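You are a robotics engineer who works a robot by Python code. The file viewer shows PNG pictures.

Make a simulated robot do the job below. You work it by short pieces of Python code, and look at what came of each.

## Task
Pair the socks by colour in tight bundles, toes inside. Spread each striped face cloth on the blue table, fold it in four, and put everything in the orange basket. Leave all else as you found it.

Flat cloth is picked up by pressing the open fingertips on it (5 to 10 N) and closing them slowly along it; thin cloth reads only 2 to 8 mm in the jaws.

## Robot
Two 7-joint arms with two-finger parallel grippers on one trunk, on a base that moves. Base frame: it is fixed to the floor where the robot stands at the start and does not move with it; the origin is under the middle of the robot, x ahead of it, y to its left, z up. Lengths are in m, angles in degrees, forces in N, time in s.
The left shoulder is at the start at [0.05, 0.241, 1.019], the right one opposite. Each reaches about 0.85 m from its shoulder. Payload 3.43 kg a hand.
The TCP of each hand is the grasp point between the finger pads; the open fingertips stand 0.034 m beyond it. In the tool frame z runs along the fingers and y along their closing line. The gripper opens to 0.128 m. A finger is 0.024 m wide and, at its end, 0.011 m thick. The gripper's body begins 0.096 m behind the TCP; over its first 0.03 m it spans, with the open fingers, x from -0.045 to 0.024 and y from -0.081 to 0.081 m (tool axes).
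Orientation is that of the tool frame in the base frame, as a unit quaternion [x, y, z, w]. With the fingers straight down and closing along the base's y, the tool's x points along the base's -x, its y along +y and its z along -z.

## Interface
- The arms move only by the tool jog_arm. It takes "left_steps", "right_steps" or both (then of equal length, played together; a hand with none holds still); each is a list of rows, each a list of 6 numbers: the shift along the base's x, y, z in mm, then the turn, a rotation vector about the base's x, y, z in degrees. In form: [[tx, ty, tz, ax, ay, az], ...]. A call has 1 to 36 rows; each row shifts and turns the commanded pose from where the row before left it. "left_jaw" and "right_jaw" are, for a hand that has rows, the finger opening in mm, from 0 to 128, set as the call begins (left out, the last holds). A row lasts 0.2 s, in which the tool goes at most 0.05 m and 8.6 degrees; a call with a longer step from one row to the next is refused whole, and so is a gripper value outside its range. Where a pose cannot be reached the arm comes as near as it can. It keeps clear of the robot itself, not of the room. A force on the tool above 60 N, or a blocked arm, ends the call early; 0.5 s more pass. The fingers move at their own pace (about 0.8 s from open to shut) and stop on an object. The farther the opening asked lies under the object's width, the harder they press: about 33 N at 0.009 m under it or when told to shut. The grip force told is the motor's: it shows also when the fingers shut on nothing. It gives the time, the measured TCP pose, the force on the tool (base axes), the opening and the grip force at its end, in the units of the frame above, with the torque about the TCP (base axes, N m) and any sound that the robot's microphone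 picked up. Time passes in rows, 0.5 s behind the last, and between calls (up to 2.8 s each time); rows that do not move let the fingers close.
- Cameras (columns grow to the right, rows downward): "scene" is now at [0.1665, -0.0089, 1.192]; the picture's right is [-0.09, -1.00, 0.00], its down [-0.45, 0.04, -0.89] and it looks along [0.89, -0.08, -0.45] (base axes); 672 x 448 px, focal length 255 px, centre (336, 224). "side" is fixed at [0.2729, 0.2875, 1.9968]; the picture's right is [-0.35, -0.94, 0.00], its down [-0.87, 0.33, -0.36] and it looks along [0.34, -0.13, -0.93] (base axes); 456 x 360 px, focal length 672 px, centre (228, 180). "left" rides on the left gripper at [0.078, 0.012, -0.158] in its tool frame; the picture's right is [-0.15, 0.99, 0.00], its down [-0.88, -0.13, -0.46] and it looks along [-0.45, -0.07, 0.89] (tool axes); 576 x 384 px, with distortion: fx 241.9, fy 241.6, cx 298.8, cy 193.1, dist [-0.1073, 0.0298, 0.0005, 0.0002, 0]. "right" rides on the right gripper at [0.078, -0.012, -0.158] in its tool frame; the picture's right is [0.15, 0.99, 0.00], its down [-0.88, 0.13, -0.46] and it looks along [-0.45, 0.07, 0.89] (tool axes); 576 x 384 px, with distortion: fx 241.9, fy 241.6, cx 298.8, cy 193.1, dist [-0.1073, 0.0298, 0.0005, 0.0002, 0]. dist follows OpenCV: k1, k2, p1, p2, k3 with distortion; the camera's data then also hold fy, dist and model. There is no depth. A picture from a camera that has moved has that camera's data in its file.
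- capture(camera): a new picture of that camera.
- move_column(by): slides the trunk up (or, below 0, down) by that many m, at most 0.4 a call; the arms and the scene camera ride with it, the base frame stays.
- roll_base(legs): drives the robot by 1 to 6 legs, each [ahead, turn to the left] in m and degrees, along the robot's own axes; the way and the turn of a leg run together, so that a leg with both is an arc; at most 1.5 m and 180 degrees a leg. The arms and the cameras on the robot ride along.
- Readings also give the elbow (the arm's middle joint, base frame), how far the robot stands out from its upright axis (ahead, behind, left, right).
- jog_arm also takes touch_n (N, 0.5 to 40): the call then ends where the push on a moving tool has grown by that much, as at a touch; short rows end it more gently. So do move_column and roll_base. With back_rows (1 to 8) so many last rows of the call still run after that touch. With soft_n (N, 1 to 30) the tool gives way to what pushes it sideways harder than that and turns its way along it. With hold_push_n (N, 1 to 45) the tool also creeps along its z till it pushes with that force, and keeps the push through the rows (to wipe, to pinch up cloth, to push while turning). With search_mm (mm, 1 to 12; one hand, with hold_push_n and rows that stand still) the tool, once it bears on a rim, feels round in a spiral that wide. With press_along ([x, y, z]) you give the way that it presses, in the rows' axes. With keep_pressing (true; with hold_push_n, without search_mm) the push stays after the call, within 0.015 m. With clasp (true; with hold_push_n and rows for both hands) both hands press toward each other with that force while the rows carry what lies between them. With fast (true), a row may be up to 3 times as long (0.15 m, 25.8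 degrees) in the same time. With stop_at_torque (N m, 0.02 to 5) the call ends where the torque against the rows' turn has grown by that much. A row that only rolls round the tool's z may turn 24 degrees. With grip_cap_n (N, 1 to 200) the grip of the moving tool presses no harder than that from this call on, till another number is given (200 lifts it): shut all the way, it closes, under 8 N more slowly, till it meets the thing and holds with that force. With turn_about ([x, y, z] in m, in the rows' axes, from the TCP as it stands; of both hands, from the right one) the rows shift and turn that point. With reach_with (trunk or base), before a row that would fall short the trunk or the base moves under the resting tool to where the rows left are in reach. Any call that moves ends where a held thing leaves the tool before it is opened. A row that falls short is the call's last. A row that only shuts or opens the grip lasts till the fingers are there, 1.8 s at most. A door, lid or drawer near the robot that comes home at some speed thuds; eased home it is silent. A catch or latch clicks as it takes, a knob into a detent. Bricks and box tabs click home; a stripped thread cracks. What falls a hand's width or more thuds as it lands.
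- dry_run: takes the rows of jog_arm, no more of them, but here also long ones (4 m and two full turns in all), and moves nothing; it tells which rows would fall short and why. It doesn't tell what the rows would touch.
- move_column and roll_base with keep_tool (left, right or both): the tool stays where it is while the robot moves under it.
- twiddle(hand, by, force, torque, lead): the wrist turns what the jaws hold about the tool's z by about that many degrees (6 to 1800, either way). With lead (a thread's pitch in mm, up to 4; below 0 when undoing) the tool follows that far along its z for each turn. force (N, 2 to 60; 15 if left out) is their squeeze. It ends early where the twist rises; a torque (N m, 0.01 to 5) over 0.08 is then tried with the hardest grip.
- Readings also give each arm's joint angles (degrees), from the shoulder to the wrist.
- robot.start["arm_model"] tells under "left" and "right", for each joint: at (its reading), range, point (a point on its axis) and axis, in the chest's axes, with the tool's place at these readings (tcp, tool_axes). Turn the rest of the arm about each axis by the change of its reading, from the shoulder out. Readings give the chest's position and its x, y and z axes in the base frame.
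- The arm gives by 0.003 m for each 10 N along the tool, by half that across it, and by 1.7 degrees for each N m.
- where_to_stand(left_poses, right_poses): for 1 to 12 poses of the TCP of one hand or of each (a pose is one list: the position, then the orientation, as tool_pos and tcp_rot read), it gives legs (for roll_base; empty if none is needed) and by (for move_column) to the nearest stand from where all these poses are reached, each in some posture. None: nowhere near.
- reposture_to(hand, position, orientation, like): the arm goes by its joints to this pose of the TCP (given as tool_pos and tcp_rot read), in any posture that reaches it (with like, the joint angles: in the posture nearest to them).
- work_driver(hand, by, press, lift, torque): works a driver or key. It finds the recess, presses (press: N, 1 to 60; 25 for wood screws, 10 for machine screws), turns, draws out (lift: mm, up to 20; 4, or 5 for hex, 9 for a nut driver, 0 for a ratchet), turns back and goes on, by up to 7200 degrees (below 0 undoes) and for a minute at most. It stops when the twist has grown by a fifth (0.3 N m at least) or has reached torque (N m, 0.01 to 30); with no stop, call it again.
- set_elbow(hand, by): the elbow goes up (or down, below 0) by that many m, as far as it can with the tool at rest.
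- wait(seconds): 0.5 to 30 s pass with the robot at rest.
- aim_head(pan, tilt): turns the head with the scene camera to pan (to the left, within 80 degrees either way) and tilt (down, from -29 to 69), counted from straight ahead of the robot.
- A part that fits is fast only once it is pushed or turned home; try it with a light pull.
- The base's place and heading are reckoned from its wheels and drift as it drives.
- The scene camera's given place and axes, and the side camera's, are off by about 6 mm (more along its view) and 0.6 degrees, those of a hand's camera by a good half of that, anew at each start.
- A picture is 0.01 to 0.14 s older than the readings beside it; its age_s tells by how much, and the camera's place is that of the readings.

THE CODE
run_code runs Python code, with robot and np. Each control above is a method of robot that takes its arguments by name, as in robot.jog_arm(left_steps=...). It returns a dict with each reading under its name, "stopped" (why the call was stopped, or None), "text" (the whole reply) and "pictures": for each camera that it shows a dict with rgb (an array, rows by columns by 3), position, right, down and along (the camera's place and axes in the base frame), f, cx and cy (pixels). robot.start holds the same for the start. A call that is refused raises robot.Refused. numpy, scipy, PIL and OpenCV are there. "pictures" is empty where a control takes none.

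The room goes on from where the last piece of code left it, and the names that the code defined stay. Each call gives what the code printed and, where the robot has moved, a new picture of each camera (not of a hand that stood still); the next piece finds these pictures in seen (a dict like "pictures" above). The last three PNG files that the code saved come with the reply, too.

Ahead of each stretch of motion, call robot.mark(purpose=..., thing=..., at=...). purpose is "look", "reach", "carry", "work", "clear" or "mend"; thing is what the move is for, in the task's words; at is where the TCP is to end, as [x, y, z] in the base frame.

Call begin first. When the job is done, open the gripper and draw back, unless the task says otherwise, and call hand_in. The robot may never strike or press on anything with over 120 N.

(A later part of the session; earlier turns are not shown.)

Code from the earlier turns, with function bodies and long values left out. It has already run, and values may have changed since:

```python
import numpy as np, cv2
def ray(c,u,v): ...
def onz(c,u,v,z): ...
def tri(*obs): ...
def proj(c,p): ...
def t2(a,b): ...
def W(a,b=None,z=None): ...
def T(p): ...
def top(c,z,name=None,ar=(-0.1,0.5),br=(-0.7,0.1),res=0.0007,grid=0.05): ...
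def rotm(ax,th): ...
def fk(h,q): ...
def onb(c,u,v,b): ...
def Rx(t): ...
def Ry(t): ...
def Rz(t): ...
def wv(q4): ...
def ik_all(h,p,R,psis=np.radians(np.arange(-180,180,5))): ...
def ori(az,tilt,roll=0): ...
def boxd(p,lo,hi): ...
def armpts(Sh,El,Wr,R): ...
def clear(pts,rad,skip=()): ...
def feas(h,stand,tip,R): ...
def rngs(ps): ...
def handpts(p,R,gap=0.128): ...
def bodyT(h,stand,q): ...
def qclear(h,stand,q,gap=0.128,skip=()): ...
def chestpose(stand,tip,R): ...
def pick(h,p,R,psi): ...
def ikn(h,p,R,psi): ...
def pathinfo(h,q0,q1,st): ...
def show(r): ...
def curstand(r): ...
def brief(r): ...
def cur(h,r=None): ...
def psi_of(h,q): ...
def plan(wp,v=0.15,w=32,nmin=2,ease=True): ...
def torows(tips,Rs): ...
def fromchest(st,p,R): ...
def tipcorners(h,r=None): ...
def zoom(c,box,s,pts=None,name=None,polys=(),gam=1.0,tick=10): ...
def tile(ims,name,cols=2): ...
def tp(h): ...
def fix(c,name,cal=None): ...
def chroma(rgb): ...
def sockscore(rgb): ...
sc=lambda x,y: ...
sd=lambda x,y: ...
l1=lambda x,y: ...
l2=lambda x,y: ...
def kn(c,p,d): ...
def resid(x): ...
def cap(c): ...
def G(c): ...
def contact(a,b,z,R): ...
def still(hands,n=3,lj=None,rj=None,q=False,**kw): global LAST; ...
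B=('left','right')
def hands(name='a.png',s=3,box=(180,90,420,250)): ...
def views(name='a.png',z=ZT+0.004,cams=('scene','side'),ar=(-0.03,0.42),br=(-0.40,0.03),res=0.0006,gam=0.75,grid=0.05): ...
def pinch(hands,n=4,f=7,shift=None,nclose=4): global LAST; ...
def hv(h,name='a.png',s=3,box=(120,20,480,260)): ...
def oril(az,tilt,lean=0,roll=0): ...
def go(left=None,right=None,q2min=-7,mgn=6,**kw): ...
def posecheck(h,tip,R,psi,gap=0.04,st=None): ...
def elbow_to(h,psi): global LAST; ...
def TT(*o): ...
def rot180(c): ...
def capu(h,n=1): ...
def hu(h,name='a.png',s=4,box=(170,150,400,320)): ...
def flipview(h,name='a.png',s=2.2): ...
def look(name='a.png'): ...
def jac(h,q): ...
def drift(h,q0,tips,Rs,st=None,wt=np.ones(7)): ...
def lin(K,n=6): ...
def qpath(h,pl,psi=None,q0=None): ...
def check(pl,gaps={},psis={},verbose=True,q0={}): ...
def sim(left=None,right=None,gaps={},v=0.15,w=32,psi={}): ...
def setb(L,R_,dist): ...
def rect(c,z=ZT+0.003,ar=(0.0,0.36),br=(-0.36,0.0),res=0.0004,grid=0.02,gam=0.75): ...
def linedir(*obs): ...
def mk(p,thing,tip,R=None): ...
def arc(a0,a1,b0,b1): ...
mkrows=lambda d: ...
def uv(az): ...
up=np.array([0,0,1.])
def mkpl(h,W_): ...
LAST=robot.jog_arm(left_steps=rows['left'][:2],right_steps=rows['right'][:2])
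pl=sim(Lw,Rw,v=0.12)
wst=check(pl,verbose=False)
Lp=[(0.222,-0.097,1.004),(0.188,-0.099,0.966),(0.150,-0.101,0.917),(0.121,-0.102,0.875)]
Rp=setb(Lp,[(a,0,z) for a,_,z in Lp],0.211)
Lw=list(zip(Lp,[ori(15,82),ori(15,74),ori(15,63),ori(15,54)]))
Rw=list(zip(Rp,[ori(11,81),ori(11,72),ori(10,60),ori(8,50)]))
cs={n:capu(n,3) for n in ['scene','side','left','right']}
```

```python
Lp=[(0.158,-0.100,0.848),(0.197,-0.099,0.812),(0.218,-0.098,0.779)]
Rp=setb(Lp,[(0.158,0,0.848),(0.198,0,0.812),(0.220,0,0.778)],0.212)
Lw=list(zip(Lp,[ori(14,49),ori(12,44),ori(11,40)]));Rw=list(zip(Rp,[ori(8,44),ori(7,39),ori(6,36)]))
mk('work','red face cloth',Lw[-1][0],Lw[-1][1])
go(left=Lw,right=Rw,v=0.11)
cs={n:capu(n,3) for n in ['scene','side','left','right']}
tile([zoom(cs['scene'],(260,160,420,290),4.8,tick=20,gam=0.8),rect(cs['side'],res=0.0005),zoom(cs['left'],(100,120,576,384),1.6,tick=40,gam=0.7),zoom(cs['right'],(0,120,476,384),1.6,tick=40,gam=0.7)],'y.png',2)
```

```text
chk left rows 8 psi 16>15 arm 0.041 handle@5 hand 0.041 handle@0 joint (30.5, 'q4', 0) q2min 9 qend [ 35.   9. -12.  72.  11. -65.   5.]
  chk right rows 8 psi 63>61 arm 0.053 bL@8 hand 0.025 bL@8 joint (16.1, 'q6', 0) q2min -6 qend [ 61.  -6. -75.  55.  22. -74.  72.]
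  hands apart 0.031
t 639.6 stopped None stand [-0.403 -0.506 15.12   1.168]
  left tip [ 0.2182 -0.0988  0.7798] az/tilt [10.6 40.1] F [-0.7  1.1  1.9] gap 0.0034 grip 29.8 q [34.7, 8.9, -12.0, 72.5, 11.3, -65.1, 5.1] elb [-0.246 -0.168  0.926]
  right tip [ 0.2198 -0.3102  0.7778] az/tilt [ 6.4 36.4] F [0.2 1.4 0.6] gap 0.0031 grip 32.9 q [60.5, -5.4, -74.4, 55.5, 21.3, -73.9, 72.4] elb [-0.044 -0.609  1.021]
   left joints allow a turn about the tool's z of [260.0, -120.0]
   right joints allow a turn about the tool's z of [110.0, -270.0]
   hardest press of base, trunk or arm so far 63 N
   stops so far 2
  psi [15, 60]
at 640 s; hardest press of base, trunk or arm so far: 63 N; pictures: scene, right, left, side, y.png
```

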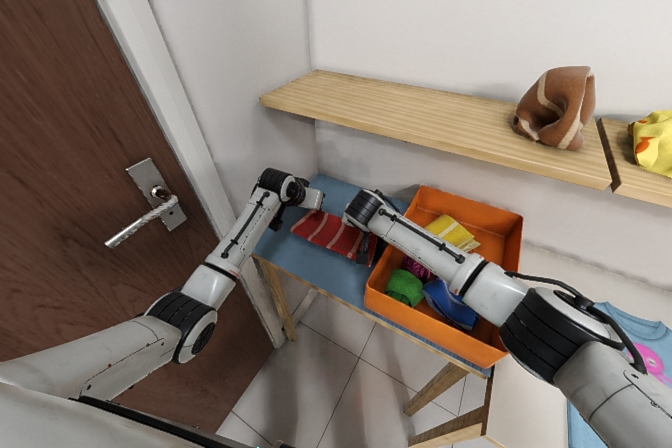

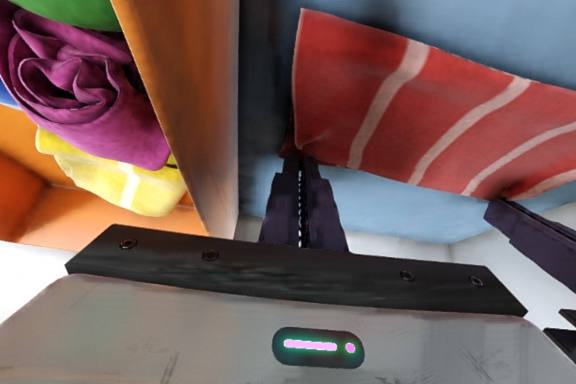

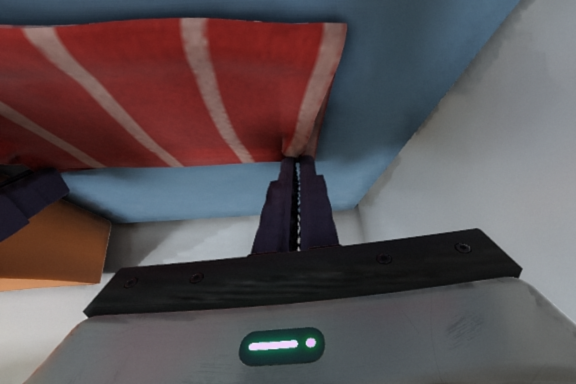

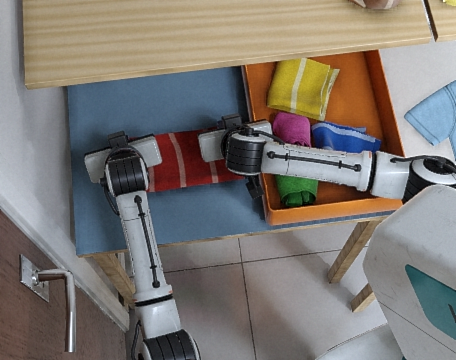

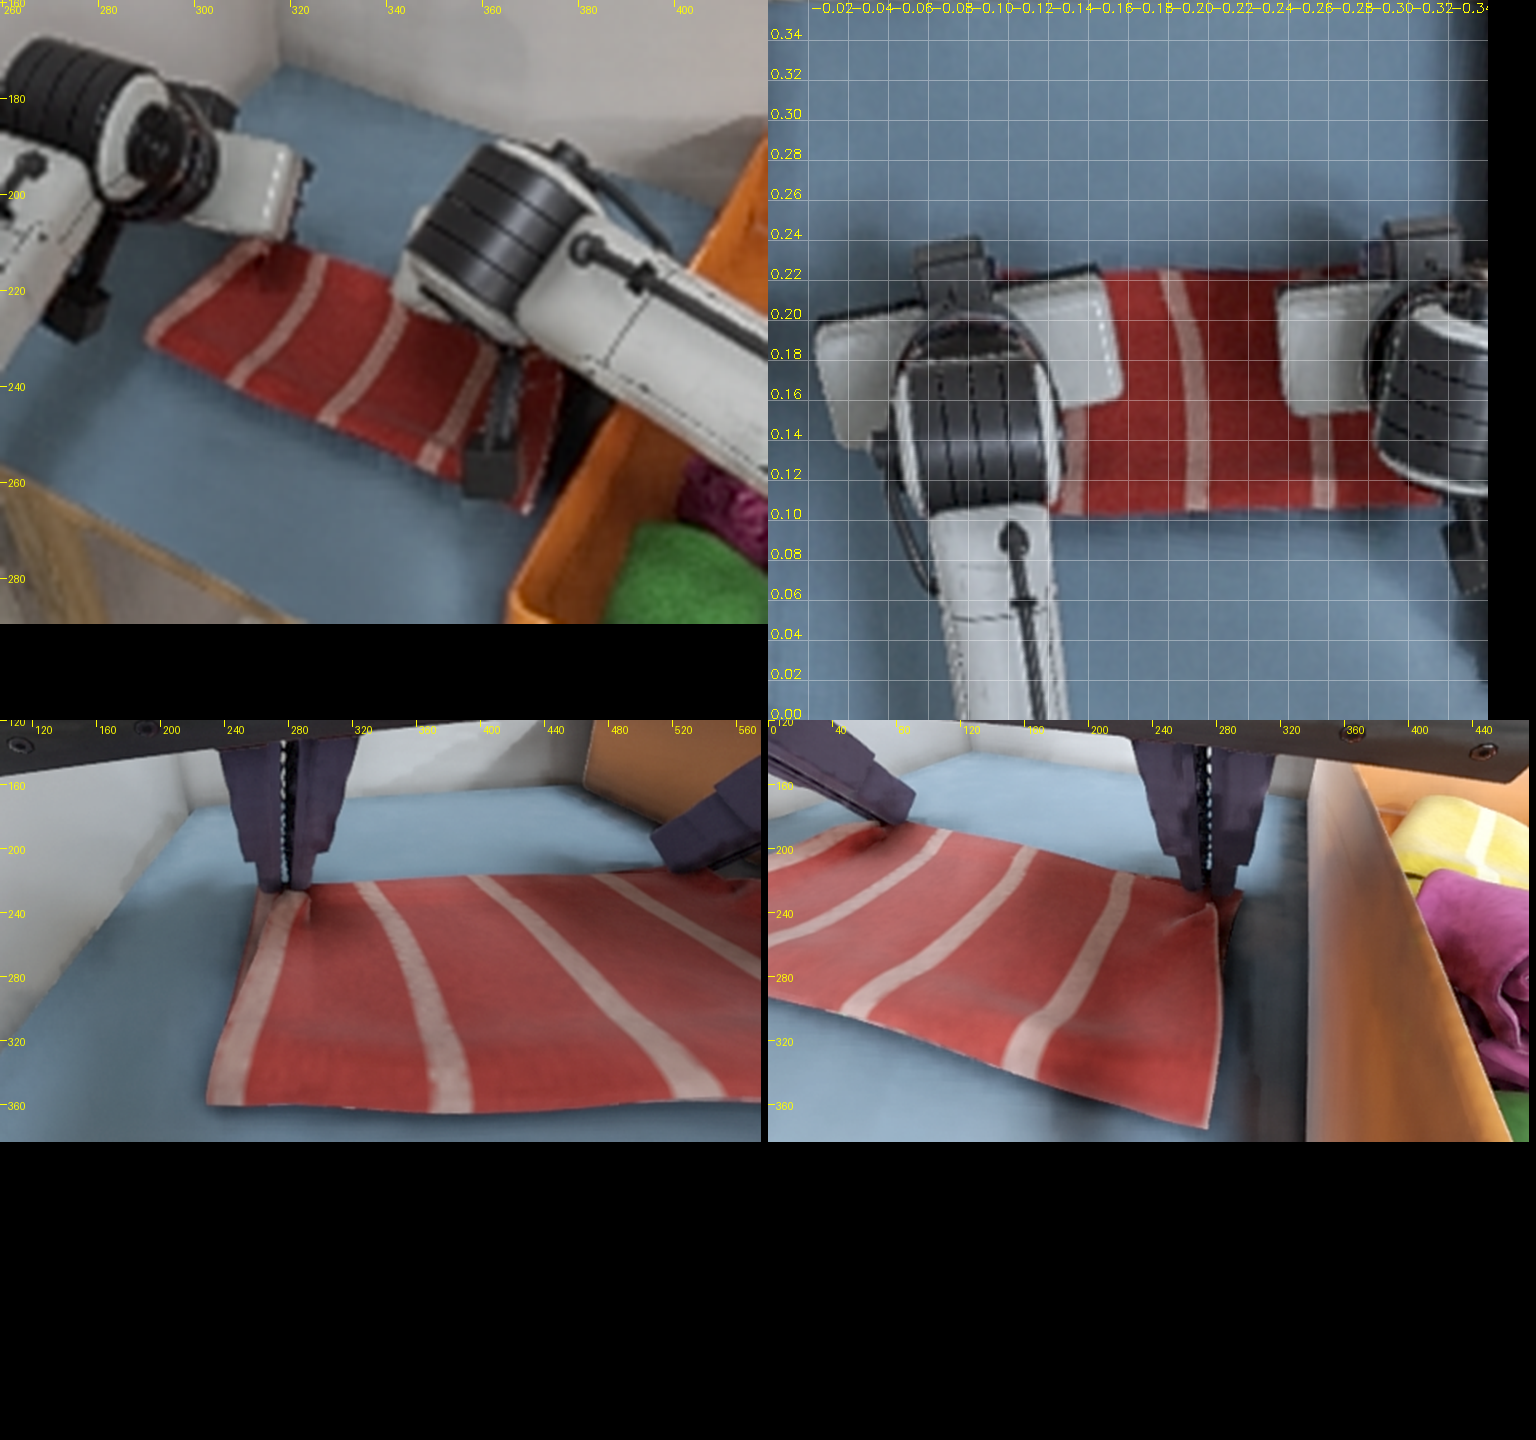

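```python
RL=oril(14,28,-4.5)
pL=contact(0.164,-0.098,0.766,RL);print(pL)
Lw=[((0.217,-0.097,0.80),ori(11,39)),((0.205,-0.097,0.812),oril(12,35,-2)),((0.18,-0.097,0.812),oril(13,31,-3.5)),(pL+0.033*up,RL)]
Rw=[((0.219,-0.311,0.80),ori(6,36)),((0.205,-0.315,0.86),ori(10,42)),((0.175,-0.37,0.92),ori(17,50)),((0.15,-0.45,0.935),ori(25,55))]
pl=sim(Lw,Rw,gaps={'left':44,'right':30},v=0.17);wst=check(pl,{'left':44,'right':30},verbose=False)
if min(wst.values())>0.008:
    mk('clear','red face cloth',Lw[0][0],Lw[0][1])
    still(B,2,lj=22,rj=22,q=True)
    mk('reach','red face cloth',pL,RL)
    go(left=Lw,right=Rw,v=0.17,quiet=True);brief(LAST)
    cs={n:capu(n,3) for n in ['scene','side','left','right']}
    tile([zoom(cs['scene'],(260,160,420,290),4.8,tick=20,gam=0.8),rect(cs['side'],res=0.0005),zoom(cs['left'],(100,120,576,384),1.6,tick=40,gam=0.7),rect(cs['left'],ar=(0.05,0.3),br=(-0.36,-0.04),res=0.0004)],'y.png',2)
```

```text
[ 0.1729 -0.0954  0.7709]
  chk left rows 9 psi 15>14 arm 0.022 handle@9 hand 0.028 wall@9 joint (29.9, 'q6', 9) q2min 9 qend [ 38.  10.  -9.  77.  16. -85.   7.]
  chk right rows 9 psi 60>71 arm 0.051 bL@0 hand 0.011 bL@0 joint (17.7, 'q2', 0) q2min -5 qend [ 59.  39. -74. 126.  16. -82.  71.]
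  hands apart 0.042
t 642.8 stopped None stand [-0.403 -0.505 15.126  1.168]
  left tip [ 0.1732 -0.0949  0.8035] az/tilt [ 6.2 28.2] F [-0.8  2.3  0.9] gap 0.0224 grip 0.0 q [38.4, 10.2, -8.9, 76.4, 15.7, -85.1, 7.1] elb [-0.233 -0.155  0.941]
  right tip [ 0.1499 -0.4498  0.9354] az/tilt [25. 55.] F [ 0.3  3.5 -2.1] gap 0.0221 grip 0.0 q [60.1, 38.8, -74.7, 126.2, 16.7, -81.6, 71.7] elb [-0.031 -0.841  1.046]
   left joints allow a turn about the tool's z of [210.0, -140.0]
   right joints allow a turn about the tool's z of [160.0, -310.0]
   hardest press of base, trunk or arm so far 63 N
   stops so far 2
at 643 s; hardest press of base, trunk or arm so far: 63 N; pictures: scene, right, left, side, y.png
```

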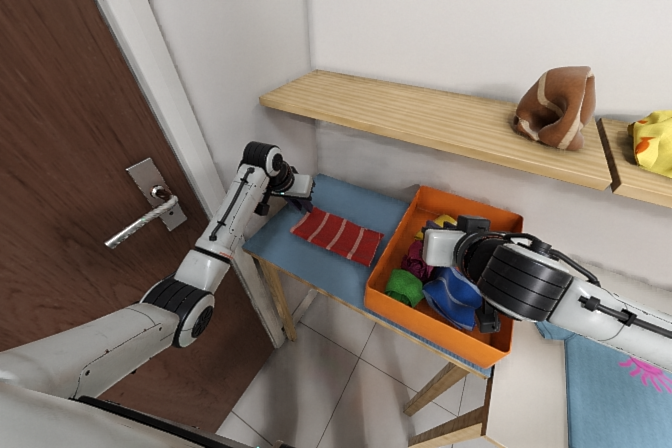

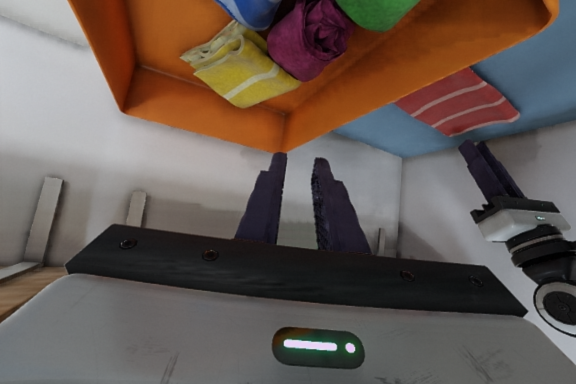

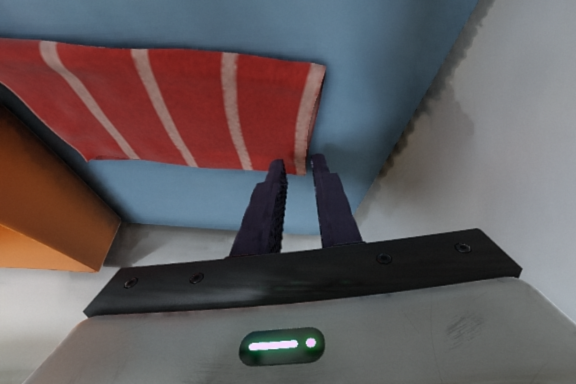

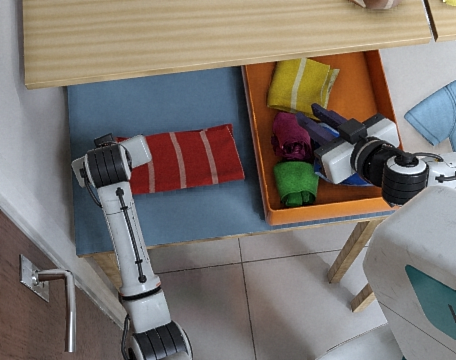

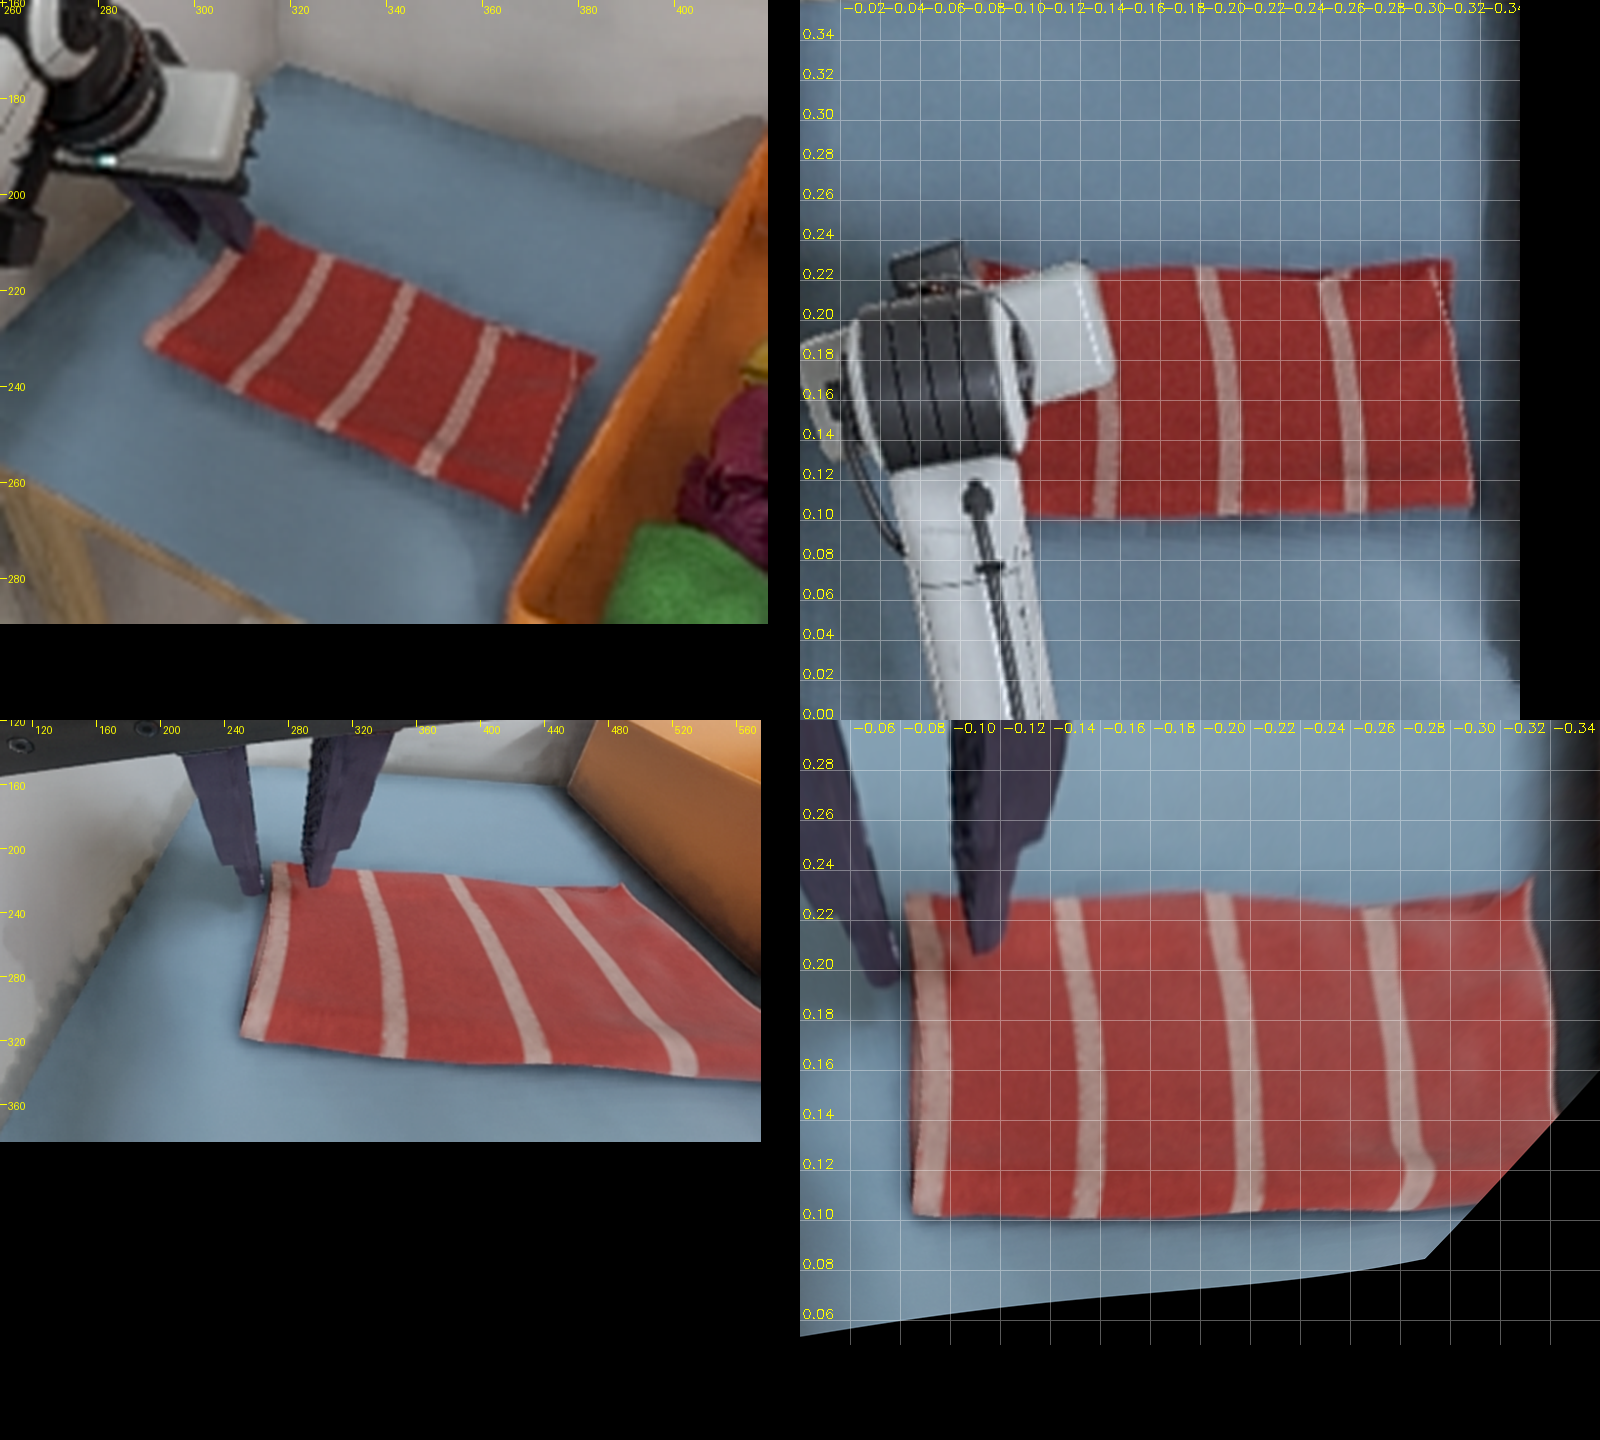

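```python
pL=contact(0.165,-0.0995,0.7665,RL)
mk('reach','red face cloth',pL,RL)
go(left=[(pL+0.012*up,RL),(pL,RL)],lj=44,v=0.05,quiet=True)
pinch(['left'],n=4,f=9,shift={'left':-0.010*RL[:,1]*[1,1,0]},nclose=8)
mk('work','red face cloth',(0.173,-0.307,0.787),RL)
t,_=cur('left')
go(left=[(t+np.array([0,-0.012,0.035]),RL)],v=0.08,quiet=True);brief(LAST)
cs={n:capu(n,3) for n in ['scene','left','right']}
tile([zoom(cs['scene'],(260,170,400,280),5.5,tick=20,gam=0.8),zoom(cs['left'],(180,170,440,350),3.2,tick=20,gam=0.7),zoom(cs['right'],(20,210,200,330),4.5,tick=20,gam=0.7)],'y.png',2)
```

```text
pressed [('left', array([ 0.1738, -0.0969,  0.7682]), 7.5)]
t 647.0 stopped None stand [-0.404 -0.506 15.12   1.168]
  left tip [ 0.1769 -0.1066  0.7696] az/tilt [ 5.7 28.8] F [ 0.1  0.  11.1] gap 0.0095 grip 21.4 q [36.0, 8.9, -9.7, 73.5, 14.8, -79.2, 7.1] elb [-0.24  -0.165  0.932]
  right tip [ 0.1496 -0.4502  0.9358] az/tilt [24.9 55. ] F [ 0.3  3.5 -2.1] gap 0.0221 grip 0.0 q [60.2, 38.7, -74.7, 126.1, 16.7, -81.8, 71.8] elb [-0.03  -0.839  1.046]
   left joints allow a turn about the tool's z of [210.0, -140.0]
   hardest press of base, trunk or arm so far 63 N
   stops so far 2
t 648.3 stopped None stand [-0.403 -0.505 15.12   1.168]
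  left tip [ 0.1757 -0.1187  0.7989] az/tilt [ 5.1 28.1] F [-0.3  2.3 -0.3] gap 0.0051 grip 24.9 q [37.6, 8.3, -10.1, 77.3, 14.5, -85.0, 8.9] elb [-0.232 -0.167  0.937]
  right tip [ 0.1501 -0.4497  0.9356] az/tilt [24.9 55. ] F [ 0.9  1.5 -2.7] gap 0.0221 grip 0.1 q [60.2, 38.7, -74.7, 126.1, 16.7, -81.8, 71.8] elb [-0.03  -0.839  1.046]
   left joints allow a turn about the tool's z of [210.0, -130.0]
   hardest press of base, trunk or arm so far 63 N
   stops so far 2
at 648 s; hardest press of base, trunk or arm so far: 63 N; pictures: scene, left, side, y.png
```

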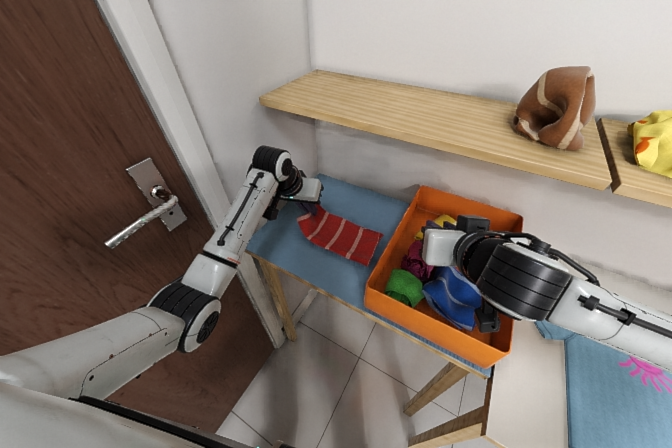

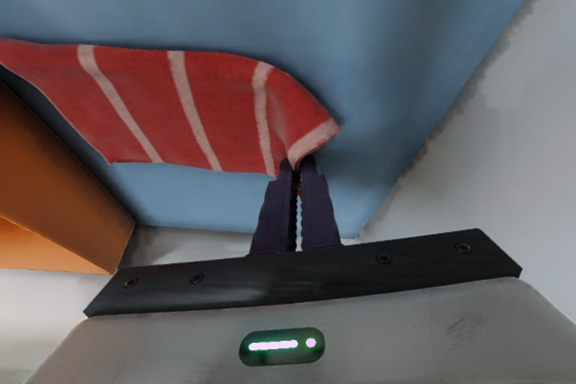

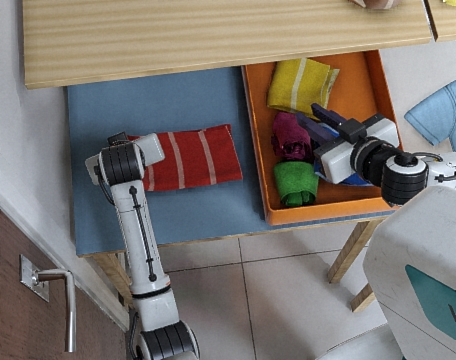

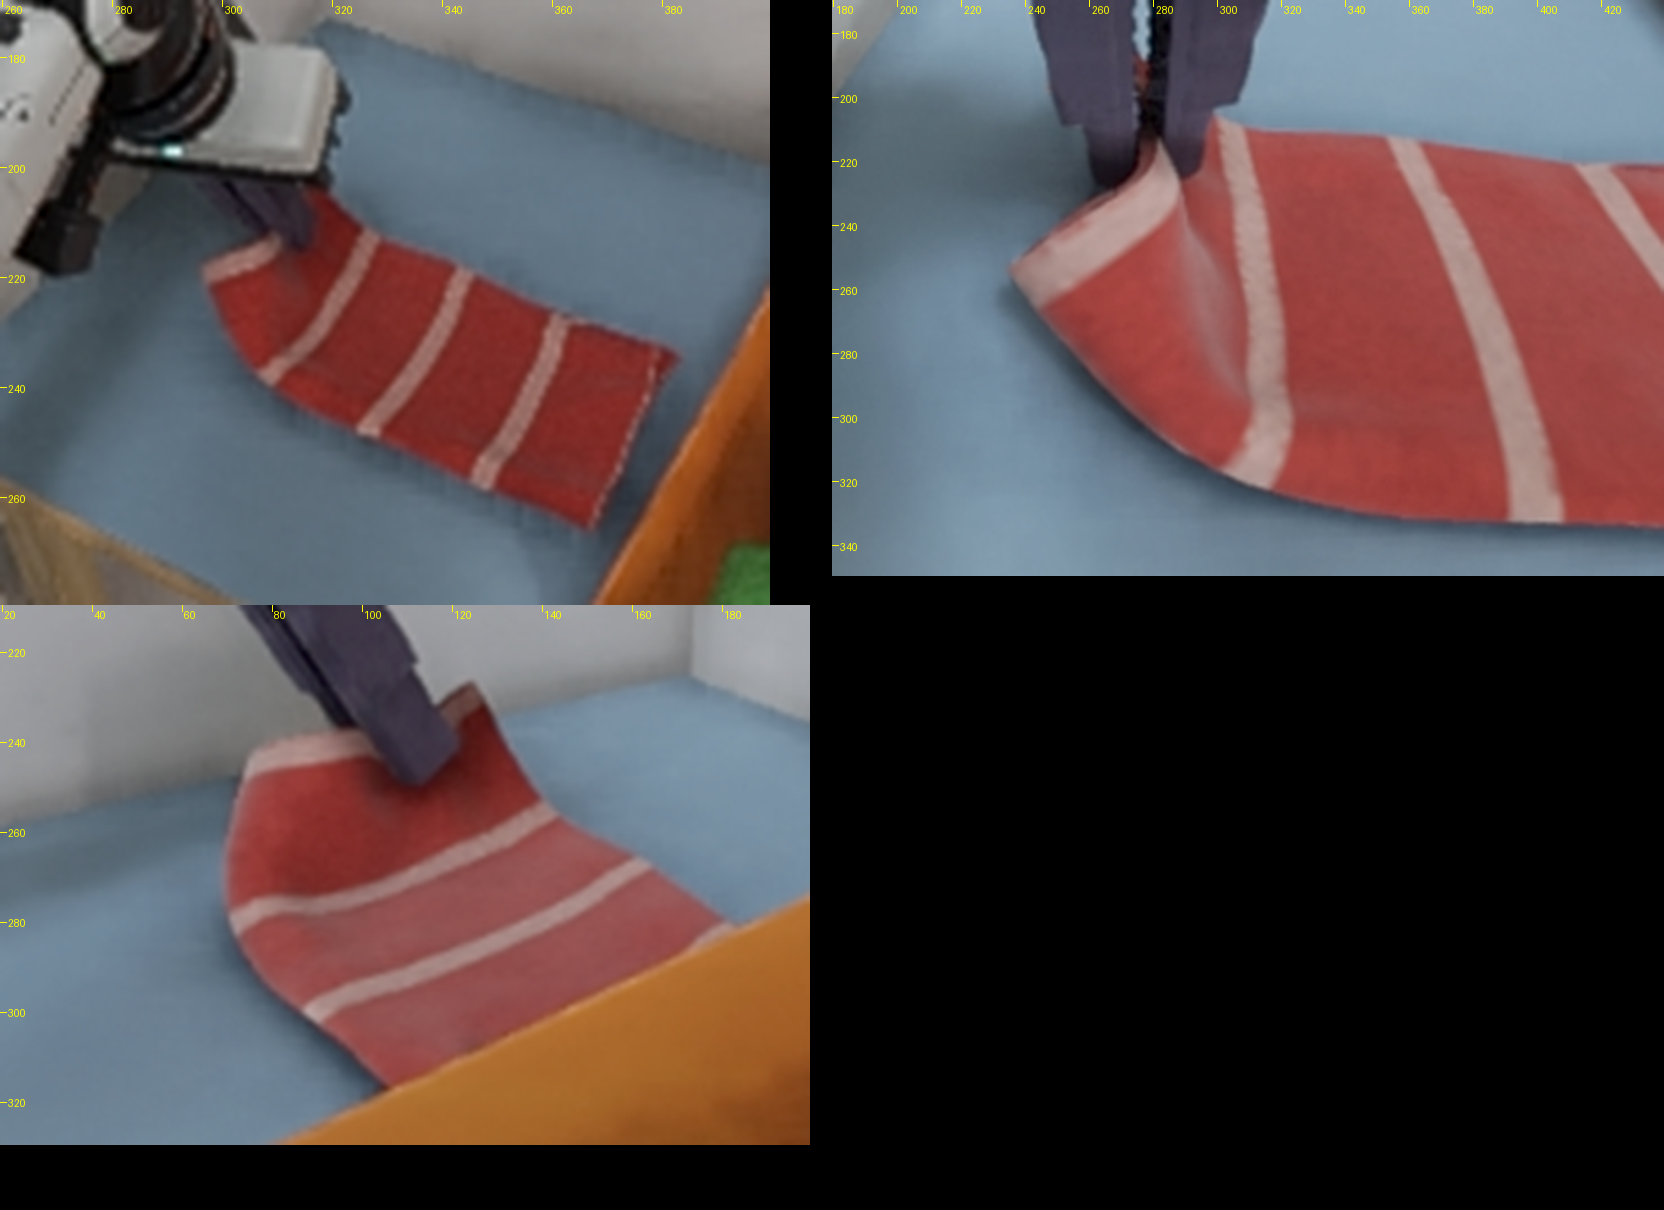

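```python
cs={n:capu(n,5) for n in ['side','left']}
tile([rect(cs['side'],ar=(0.06,0.28),br=(-0.36,-0.12),res=0.0003),zoom(cs['left'],(220,170,320,290),7,tick=10,gam=0.6)],'y.png',2)
a0=0.175
Lw=[((a0,-0.158,0.832),oril(9,30,1)),((a0,-0.21,0.847),oril(3,31,5)),((a0,-0.26,0.836),oril(-3,31,9)),((a0,-0.292,0.811),oril(-8,30,12)),((a0,-0.307,0.787),oril(-12,29,14))]
go(left=Lw,v=0.12,dry=True);
```

```text
left q2 min -1.3 margins [101.  22. 111.  55. 150.  23. 163.]
  chk left rows 11 psi 13>19 arm 0.037 handle@0 hand 0.027 bL@11 joint (21.7, 'q2', 11) q2min -1 qend [ 35.  -1. -36.  83.   2. -85.   5.]
  hands apart 0.029
  dry: every row is in reach
at 648 s; hardest press of base, trunk or arm so far: 63 N; pictures: scene, side, y.png
```

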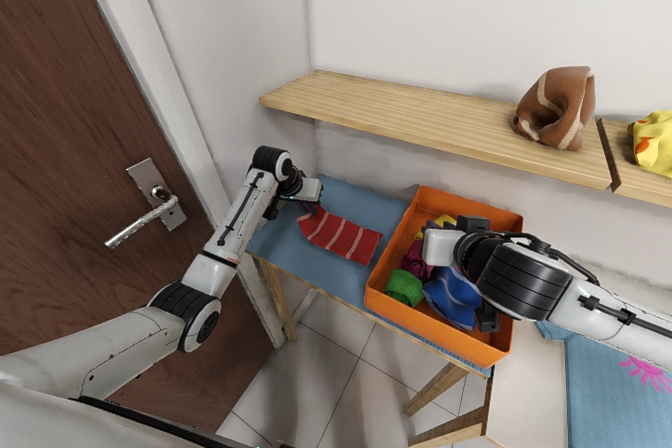

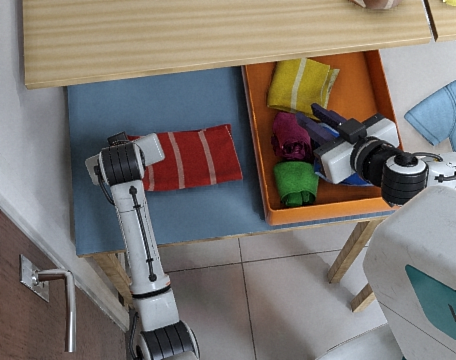

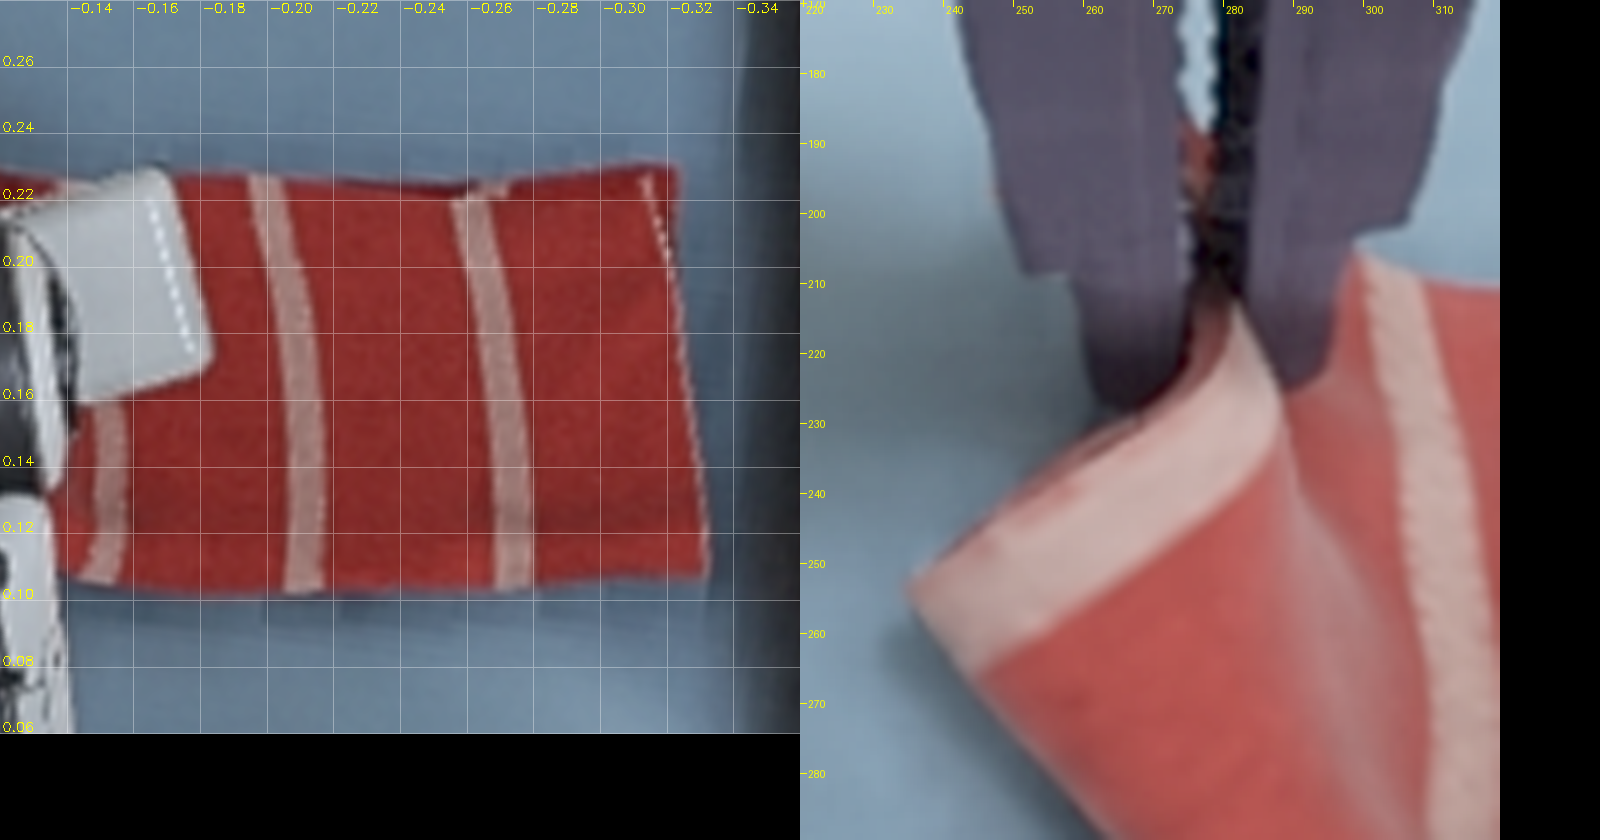

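```python
Lw=[((a0,-0.158,0.832),oril(9,30,1)),((a0,-0.21,0.847),oril(3,31,5)),((a0,-0.258,0.836),oril(-3,31,9)),((a0,-0.290,0.811),oril(-7,30,12)),((a0,-0.304,0.787),oril(-10,29,14))]
mk('work','red face cloth',*Lw[-1])
go(left=Lw,v=0.12)
cs={n:capu(n,3) for n in ['scene','side','left','right']}
tile([zoom(cs['scene'],(300,190,420,290),6,tick=20,gam=0.8),zoom(cs['left'],(100,150,420,384),2.6,tick=20,gam=0.7),zoom(cs['right'],(60,230,280,384),3.5,tick=20,gam=0.7),rect(cs['side'],ar=(0.06,0.28),br=(-0.36,-0.12),res=0.0004)],'y.png',2)
```

```text
chk left rows 11 psi 13>19 arm 0.037 handle@0 hand 0.028 bL@11 joint (21.3, 'q2', 11) q2min -2 qend [ 35.  -2. -35.  83.   1. -85.   7.]
  hands apart 0.027
t 650.9 stopped None stand [-0.403 -0.506 15.12   1.168]
  left tip [ 0.1752 -0.3046  0.7874] az/tilt [13.9 31.8] F [-0.9  1.1  1.8] gap 0.0048 grip 24.4 q [35.0, -2.0, -35.5, 82.2, 0.8, -85.6, 6.7] elb [-0.228 -0.231  0.924]
  right tip [ 0.1501 -0.4497  0.9355] az/tilt [24.9 55. ] F [ 1.   1.6 -2.7] gap 0.0221 grip 0.1 q [60.2, 38.7, -74.7, 126.1, 16.7, -81.8, 71.8] elb [-0.03  -0.839  1.046]
   left joints allow a turn about the tool's z of [240.0, -70.0]
   hardest press of base, trunk or arm so far 63 N
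   stops so far 2
  psi [19, 72]
at 651 s; hardest press of base, trunk or arm so far: 63 N; pictures: scene, left, side, y.png
```

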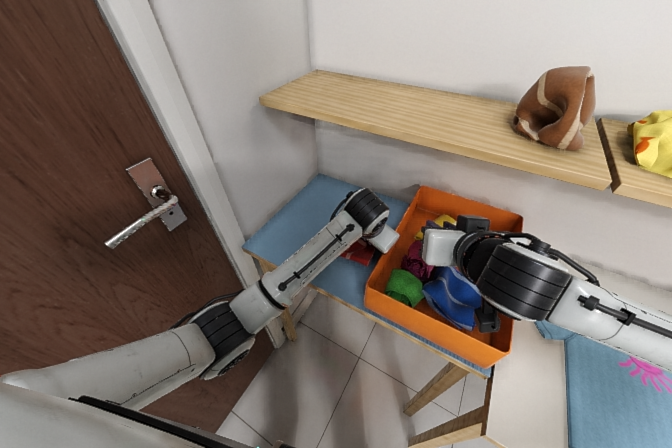

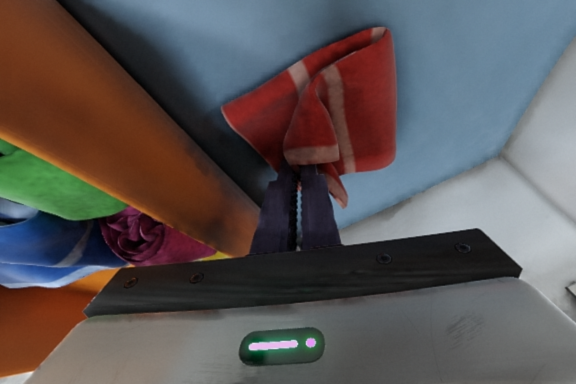

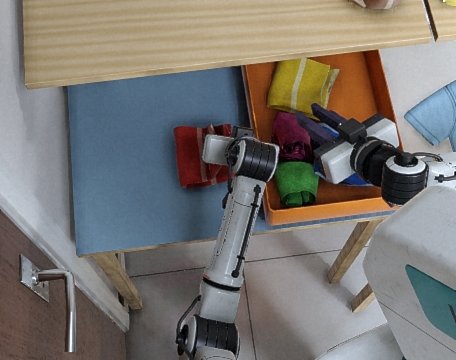

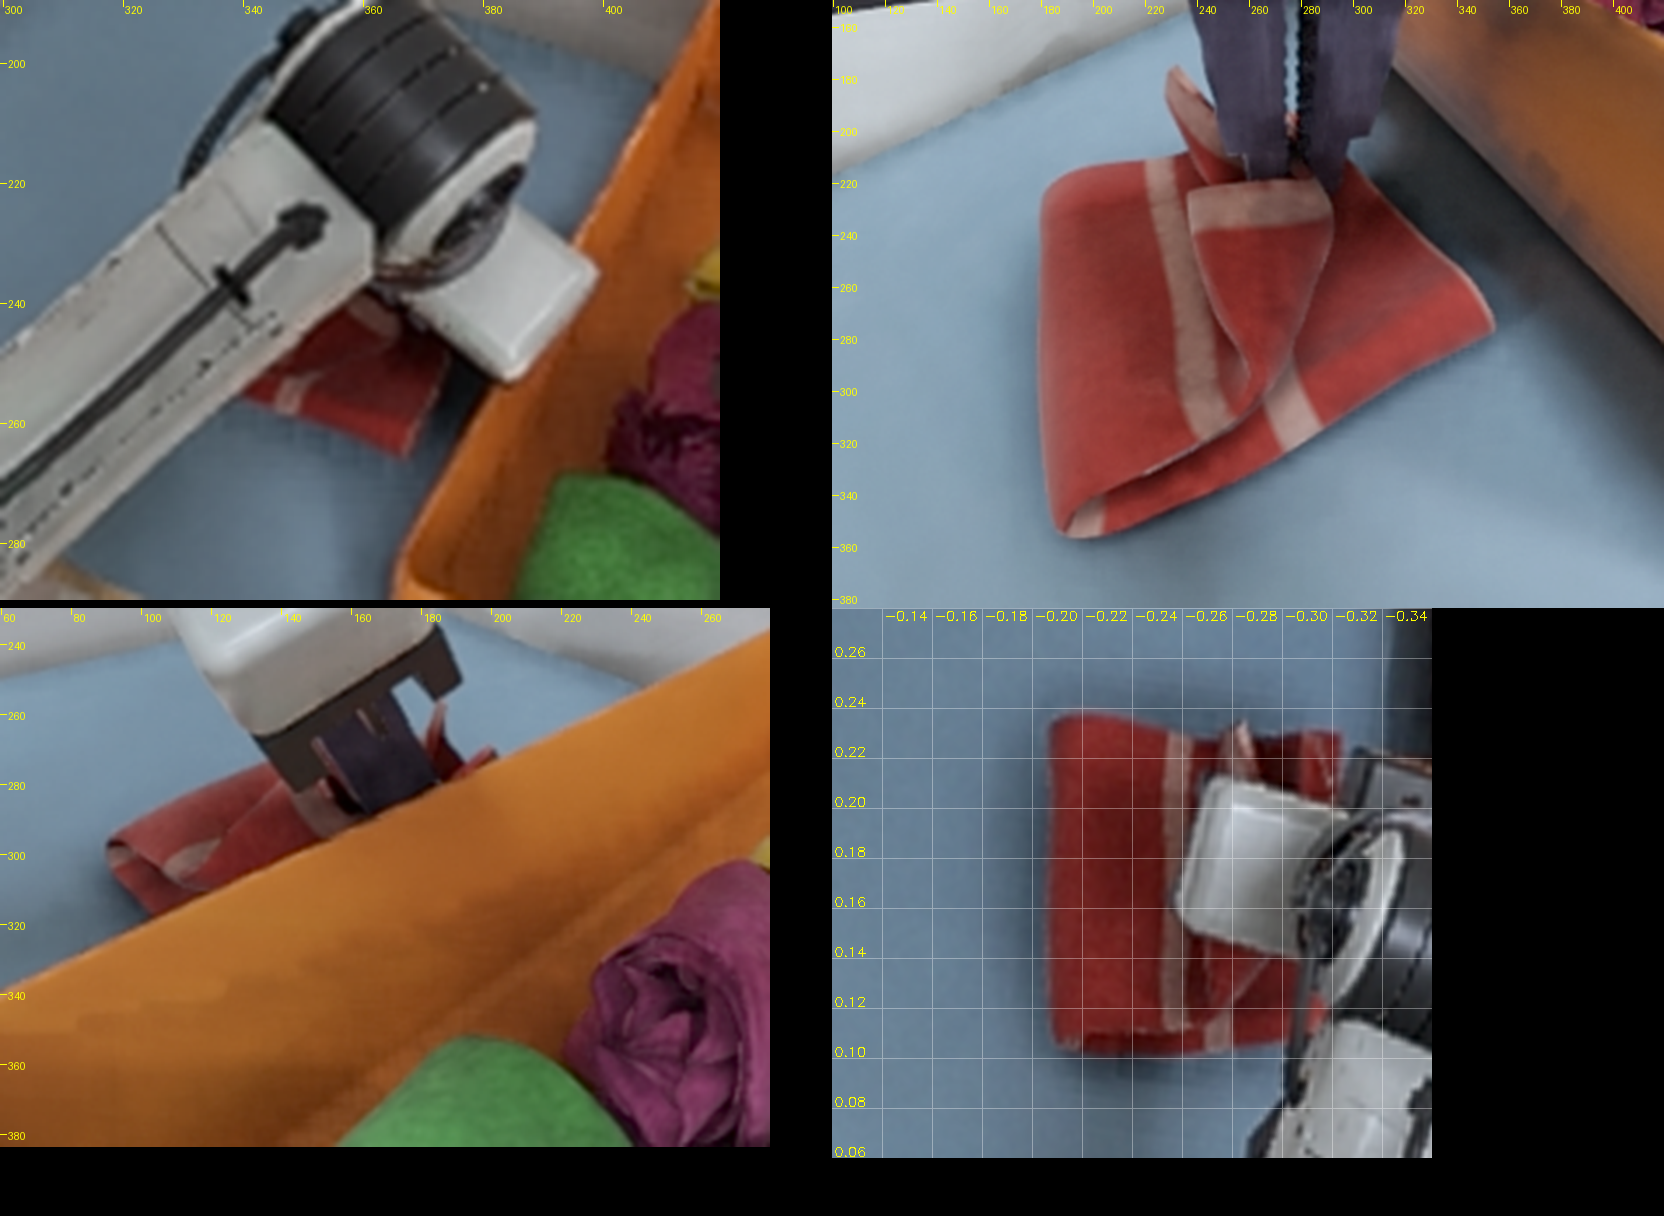

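```python
Lw=[((a0,-0.314,0.787),oril(-8,29,14)),((a0,-0.326,0.791),oril(-7,29,14)),((a0,-0.328,0.812),oril(-6,30,12)),((a0-0.005,-0.315,0.85),oril(-4,32,8))]
go(left=Lw,lj=18,v=0.07,dry=True);
print(TT((cs['left'],236,223),(cs['right'],140,277)))
print(TT((cs['left'],232,175),(cs['right'],185,256)))
```

```text
left q2 min -5.6 margins [101.  17. 110.  54. 161.  21. 160.]
  chk left rows 7 psi 19>15 arm 0.063 bL@1 hand -0.002 bL@3 joint (17.4, 'q2', 4) q2min -6 qend [ 36.  -4. -31.  90.   1. -94.  11.]
  hands apart -0.001
  dry: every row is in reach
(array([ 0.1347, -0.2788,  0.8211]), [0.0047, 0.0047])
(array([ 0.1971, -0.2851,  0.8269]), [0.0006, 0.0006])
at 651 s; hardest press of base, trunk or arm so far: 63 N; pictures: scene, side
```

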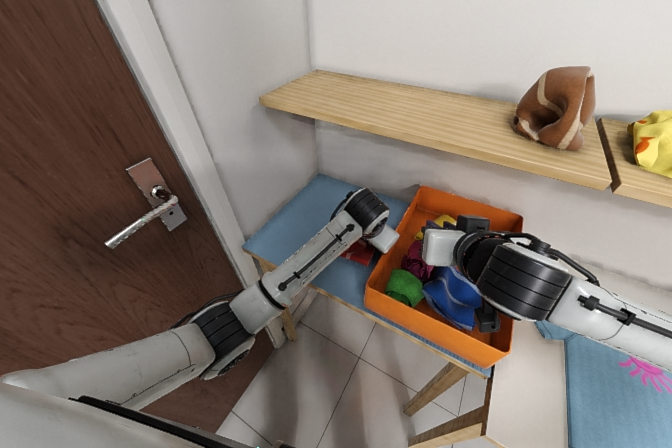

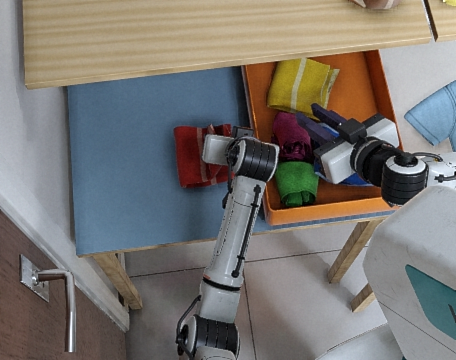

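```python
Lw=[((a0,-0.313,0.786),oril(-7,29,10)),((a0,-0.324,0.789),oril(-4,29,5)),((a0,-0.327,0.812),oril(-2,30,3)),((a0-0.01,-0.31,0.858),oril(2,33,1))]
pl=sim(Lw,gaps={'left':18},v=0.07);wst=check(pl,{'left':18},verbose=False)
if wst['left']>0.006:
    mk('clear','red face cloth',*Lw[-1])
    still(['left'],1,lj=17,q=True)
    go(left=Lw,v=0.07,quiet=True);brief(LAST)
    cs={n:capu(n,3) for n in ['scene','side','left','right']}
    tile([zoom(cs['scene'],(300,190,420,290),6,tick=20,gam=0.8),zoom(cs['left'],(100,150,420,384),2.6,tick=20,gam=0.7),zoom(cs['right'],(60,230,280,384),3.5,tick=20,gam=0.7),rect(cs['left'],z=0.77,ar=(0.06,0.28),br=(-0.36,-0.12),res=0.0004)],'y.png',2)
```

```text
chk left rows 8 psi 19>12 arm 0.066 bL@1 hand 0.005 bL@3 joint (17.3, 'q2', 5) q2min -6 qend [ 35.  -5. -27.  93.   3. -95.  16.]
  hands apart 0.012
at 651 s; hardest press of base, trunk or arm so far: 63 N; pictures: none, as the robot has not moved
```

```python
Lw=[((a0,-0.312,0.786),oril(-7,29,10)),((a0,-0.3215,0.789),oril(-4,29,5)),((a0,-0.323,0.812),oril(-2,30,3)),((a0-0.01,-0.305,0.858),oril(2,33,1))]
pl=sim(Lw,gaps={'left':17},v=0.07);wst=check(pl,{'left':17},verbose=False)
if wst['left']>0.006:
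    mk('clear','red face cloth',*Lw[-1])
    still(['left'],1,lj=17,q=True)
    go(left=Lw,v=0.07,quiet=True);brief(LAST)
    cs={n:capu(n,3) for n in ['scene','side','left','right']}
    tile([zoom(cs['scene'],(300,190,420,290),6,tick=20,gam=0.8),zoom(cs['left'],(100,150,420,384),2.6,tick=20,gam=0.7),zoom(cs['right'],(60,230,280,384),3.5,tick=20,gam=0.7),rect(cs['left'],z=0.77,ar=(0.06,0.28),br=(-0.36,-0.12),res=0.0004)],'y.png',2)
```

```text
chk left rows 8 psi 19>12 arm 0.066 bL@1 hand 0.009 bL@3 joint (17.8, 'q2', 5) q2min -5 qend [ 35.  -4. -27.  93.   3. -95.  16.]
  hands apart 0.016
t 653.6 stopped None stand [-0.403 -0.505 15.12   1.168]
  left tip [ 0.1657 -0.3049  0.8581] az/tilt [ 3.5 33.1] F [ 0.8  2.7 -0.1] gap 0.017 grip 0.2 q [34.9, -4.1, -26.7, 93.3, 3.1, -94.4, 15.5] elb [-0.225 -0.24   0.925]
  right tip [ 0.1501 -0.4498  0.9354] az/tilt [24.9 55. ] F [ 0.9  1.5 -2.6] gap 0.0221 grip 0.0 q [60.2, 38.7, -74.7, 126.1, 16.7, -81.8, 71.8] elb [-0.03  -0.839  1.046]
   left joints allow a turn about the tool's z of [260.0, -50.0]
   hardest press of base, trunk or arm so far 63 N
   stops so far 2
at 654 s; hardest press of base, trunk or arm so far: 63 N; pictures: scene, left, side, y.png
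```

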